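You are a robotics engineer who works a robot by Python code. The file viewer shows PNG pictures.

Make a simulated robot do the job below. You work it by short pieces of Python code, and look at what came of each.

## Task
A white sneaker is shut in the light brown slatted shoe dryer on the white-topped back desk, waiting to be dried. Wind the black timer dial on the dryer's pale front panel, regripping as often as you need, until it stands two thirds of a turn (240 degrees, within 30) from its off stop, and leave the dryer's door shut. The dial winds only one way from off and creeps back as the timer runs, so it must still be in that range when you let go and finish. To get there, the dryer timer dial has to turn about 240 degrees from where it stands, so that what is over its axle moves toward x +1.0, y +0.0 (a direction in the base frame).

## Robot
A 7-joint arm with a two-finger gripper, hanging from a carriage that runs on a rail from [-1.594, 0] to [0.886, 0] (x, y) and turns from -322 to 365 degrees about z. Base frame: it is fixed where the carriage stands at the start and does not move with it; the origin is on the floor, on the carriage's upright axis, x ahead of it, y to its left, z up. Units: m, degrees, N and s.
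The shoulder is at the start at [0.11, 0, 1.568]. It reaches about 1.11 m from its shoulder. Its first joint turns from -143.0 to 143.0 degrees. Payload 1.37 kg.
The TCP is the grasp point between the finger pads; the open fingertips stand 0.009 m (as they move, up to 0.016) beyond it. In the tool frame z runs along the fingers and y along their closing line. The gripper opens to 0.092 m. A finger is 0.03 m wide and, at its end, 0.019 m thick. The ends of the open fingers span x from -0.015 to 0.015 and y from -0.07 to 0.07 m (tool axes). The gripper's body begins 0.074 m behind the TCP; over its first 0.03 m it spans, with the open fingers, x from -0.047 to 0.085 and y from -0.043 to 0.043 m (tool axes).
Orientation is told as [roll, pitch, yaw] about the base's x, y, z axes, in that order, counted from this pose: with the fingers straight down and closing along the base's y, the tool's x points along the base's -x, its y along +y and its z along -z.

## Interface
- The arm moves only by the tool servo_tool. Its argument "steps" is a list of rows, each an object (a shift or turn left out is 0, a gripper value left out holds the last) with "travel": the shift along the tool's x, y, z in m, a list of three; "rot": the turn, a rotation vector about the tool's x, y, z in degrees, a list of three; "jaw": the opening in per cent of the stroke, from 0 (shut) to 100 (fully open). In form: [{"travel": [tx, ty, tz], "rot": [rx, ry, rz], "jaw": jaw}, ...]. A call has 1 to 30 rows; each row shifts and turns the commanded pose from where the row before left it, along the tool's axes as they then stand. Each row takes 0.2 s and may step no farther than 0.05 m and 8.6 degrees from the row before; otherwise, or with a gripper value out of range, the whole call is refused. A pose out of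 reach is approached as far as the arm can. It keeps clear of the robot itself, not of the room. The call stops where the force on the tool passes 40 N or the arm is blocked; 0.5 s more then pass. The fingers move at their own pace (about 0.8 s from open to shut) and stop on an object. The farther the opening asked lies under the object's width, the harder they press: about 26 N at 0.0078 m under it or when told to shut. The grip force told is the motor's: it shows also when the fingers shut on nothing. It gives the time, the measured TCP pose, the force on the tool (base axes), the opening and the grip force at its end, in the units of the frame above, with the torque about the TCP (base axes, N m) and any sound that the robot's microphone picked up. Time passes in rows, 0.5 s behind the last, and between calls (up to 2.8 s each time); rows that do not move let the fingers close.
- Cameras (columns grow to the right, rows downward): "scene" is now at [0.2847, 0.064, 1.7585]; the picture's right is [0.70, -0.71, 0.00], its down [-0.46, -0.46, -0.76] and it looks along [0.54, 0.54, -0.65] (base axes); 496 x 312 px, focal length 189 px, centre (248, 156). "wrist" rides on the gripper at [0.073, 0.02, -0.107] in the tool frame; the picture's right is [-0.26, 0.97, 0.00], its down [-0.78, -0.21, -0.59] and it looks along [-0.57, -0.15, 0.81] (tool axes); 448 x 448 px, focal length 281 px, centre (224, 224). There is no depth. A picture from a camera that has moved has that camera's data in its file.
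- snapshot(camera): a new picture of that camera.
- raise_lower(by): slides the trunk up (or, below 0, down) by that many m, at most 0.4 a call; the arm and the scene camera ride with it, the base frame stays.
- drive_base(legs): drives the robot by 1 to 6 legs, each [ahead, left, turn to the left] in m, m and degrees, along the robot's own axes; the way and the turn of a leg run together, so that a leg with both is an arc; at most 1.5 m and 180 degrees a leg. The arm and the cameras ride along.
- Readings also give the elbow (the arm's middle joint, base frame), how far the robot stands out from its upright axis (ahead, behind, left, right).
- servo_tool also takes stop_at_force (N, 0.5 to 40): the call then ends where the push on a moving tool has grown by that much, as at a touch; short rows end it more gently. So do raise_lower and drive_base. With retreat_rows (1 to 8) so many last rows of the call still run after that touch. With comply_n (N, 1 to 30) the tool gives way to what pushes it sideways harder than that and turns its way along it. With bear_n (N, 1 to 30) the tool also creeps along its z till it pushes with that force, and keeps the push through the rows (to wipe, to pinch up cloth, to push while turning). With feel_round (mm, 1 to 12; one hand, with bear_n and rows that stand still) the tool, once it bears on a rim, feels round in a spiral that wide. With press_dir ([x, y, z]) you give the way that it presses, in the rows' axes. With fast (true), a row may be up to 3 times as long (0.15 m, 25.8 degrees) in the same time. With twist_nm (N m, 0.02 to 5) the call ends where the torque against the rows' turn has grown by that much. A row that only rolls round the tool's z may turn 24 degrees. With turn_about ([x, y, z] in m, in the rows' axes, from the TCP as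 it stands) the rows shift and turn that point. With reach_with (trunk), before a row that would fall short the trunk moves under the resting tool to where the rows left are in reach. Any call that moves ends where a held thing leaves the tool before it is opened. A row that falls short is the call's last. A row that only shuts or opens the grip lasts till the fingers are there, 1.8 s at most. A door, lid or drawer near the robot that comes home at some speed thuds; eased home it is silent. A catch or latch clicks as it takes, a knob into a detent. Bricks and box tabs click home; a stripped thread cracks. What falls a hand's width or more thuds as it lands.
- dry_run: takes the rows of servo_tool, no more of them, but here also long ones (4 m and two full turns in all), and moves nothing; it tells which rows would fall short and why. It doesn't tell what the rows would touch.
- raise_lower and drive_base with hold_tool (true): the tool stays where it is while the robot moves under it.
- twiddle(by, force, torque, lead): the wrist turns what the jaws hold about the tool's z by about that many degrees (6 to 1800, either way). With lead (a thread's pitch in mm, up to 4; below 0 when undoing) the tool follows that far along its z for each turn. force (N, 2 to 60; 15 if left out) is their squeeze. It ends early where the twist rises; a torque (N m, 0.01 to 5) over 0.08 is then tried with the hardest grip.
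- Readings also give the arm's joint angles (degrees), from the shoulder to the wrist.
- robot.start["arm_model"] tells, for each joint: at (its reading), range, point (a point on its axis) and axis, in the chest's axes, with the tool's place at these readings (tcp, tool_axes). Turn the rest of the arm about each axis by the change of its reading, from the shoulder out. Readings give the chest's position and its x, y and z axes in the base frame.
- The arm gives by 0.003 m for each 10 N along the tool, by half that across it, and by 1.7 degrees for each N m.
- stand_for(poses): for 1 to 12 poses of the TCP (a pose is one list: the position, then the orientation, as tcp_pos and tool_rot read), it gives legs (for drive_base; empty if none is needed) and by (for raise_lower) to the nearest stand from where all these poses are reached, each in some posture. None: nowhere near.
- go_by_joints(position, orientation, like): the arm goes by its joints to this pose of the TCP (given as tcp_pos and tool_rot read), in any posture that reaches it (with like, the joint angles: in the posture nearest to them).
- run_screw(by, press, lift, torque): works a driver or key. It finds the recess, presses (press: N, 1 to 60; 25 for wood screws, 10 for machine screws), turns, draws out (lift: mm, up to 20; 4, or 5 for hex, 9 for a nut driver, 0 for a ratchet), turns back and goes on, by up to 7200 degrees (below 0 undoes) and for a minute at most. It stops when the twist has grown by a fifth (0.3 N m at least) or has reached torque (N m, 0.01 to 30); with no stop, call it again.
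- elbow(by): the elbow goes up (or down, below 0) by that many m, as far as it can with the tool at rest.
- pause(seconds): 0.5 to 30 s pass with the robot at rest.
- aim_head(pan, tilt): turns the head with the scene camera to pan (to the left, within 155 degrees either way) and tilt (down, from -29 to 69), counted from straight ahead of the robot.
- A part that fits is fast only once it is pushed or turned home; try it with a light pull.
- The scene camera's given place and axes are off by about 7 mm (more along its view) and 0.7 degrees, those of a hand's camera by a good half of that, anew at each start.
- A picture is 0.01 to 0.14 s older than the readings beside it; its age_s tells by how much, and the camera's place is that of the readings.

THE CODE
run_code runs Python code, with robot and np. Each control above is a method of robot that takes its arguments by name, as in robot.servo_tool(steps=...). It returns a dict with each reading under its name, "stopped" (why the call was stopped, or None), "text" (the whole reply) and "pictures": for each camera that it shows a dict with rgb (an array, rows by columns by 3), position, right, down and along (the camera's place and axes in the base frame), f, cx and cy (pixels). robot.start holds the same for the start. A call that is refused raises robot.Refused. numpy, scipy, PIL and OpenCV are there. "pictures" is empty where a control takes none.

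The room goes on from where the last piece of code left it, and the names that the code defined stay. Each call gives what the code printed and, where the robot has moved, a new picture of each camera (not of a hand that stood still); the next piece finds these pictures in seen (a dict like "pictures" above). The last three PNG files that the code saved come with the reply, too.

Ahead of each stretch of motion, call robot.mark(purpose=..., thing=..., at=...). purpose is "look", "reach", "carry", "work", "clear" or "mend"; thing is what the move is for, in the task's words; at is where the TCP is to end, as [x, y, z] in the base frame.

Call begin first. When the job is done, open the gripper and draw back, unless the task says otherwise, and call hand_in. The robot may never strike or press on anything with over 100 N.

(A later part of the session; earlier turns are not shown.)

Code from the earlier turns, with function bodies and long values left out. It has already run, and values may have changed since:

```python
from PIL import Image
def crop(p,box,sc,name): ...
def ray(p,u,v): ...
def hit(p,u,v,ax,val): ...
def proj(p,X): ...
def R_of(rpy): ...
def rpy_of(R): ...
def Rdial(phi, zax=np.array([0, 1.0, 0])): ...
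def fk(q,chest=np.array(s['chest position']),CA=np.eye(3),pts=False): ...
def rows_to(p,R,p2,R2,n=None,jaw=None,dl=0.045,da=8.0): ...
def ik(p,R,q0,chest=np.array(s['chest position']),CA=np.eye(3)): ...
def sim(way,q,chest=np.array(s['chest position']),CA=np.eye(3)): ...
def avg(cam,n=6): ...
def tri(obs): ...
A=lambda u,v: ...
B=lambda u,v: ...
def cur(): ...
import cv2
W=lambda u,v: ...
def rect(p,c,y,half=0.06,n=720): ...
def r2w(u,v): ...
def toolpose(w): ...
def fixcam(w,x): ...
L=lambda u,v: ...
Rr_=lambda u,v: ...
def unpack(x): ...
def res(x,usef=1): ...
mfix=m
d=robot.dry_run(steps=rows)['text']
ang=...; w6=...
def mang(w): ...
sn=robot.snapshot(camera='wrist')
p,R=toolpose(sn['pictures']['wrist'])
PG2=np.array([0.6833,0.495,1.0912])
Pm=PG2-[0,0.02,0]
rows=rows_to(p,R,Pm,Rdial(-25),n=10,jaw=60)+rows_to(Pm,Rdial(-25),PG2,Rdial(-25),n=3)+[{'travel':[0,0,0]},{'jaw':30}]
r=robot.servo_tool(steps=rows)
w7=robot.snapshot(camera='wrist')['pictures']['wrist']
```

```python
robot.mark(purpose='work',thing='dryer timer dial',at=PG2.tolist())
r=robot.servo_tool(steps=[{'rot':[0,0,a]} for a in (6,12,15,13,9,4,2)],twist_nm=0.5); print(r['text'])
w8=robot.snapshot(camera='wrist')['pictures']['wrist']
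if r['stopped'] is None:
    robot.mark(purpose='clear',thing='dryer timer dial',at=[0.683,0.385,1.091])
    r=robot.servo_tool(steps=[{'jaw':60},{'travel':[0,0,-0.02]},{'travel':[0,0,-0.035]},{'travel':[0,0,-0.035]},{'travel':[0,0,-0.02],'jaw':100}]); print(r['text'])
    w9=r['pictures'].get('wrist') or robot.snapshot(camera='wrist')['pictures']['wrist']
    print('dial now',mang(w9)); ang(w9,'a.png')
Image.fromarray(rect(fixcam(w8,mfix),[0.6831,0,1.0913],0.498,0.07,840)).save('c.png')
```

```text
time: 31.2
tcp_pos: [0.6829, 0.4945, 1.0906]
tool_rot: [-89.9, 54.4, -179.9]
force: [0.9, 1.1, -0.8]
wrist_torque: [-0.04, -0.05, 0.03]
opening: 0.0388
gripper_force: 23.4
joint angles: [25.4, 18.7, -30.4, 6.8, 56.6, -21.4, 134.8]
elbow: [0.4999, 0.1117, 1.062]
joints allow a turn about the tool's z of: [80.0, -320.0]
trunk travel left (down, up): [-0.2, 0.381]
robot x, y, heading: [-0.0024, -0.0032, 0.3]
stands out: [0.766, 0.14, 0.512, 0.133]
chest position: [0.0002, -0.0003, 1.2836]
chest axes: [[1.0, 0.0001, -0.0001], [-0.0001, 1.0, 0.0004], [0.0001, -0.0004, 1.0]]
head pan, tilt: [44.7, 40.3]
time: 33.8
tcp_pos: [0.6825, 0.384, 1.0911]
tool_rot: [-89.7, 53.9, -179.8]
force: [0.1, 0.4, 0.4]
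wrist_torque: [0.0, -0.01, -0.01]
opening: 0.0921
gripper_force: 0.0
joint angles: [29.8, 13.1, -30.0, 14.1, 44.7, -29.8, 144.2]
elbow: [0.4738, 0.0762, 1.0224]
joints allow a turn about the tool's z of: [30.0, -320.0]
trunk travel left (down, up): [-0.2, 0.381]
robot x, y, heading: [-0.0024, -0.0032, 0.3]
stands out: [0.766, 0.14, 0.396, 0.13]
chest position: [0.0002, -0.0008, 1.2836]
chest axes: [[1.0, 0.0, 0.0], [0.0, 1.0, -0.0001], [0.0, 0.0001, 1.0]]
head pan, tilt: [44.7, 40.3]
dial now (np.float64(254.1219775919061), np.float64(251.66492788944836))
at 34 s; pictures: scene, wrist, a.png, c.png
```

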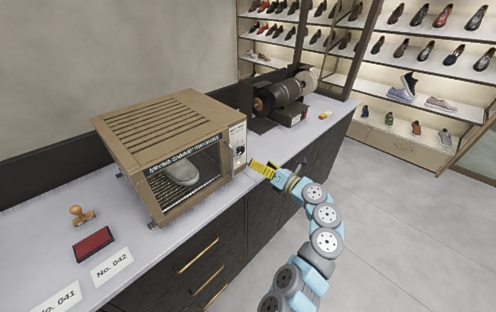

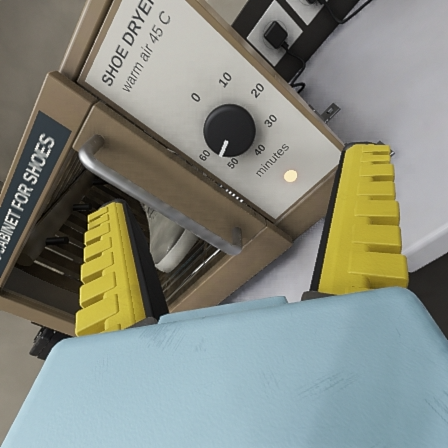

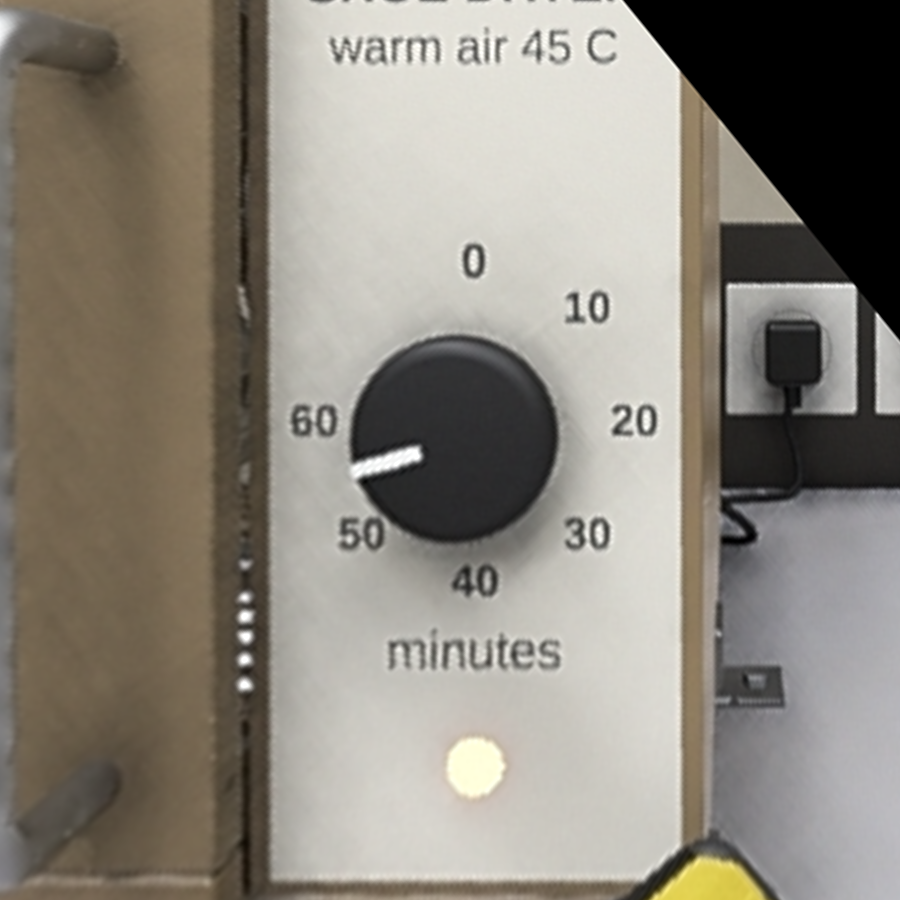

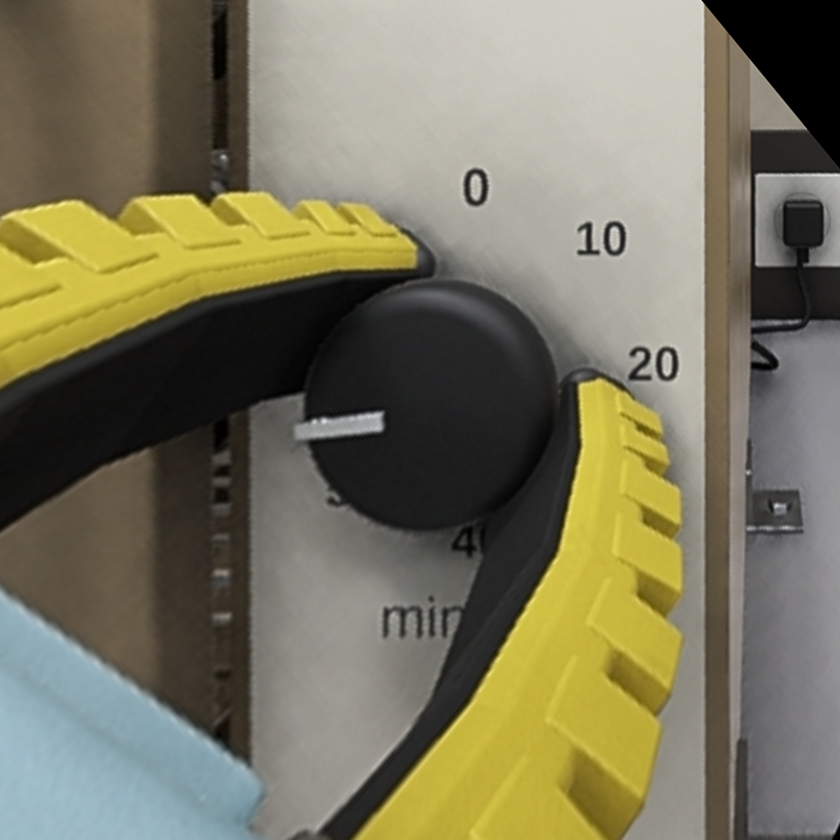

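Request:
hand_in()

```text
Handed in.
```

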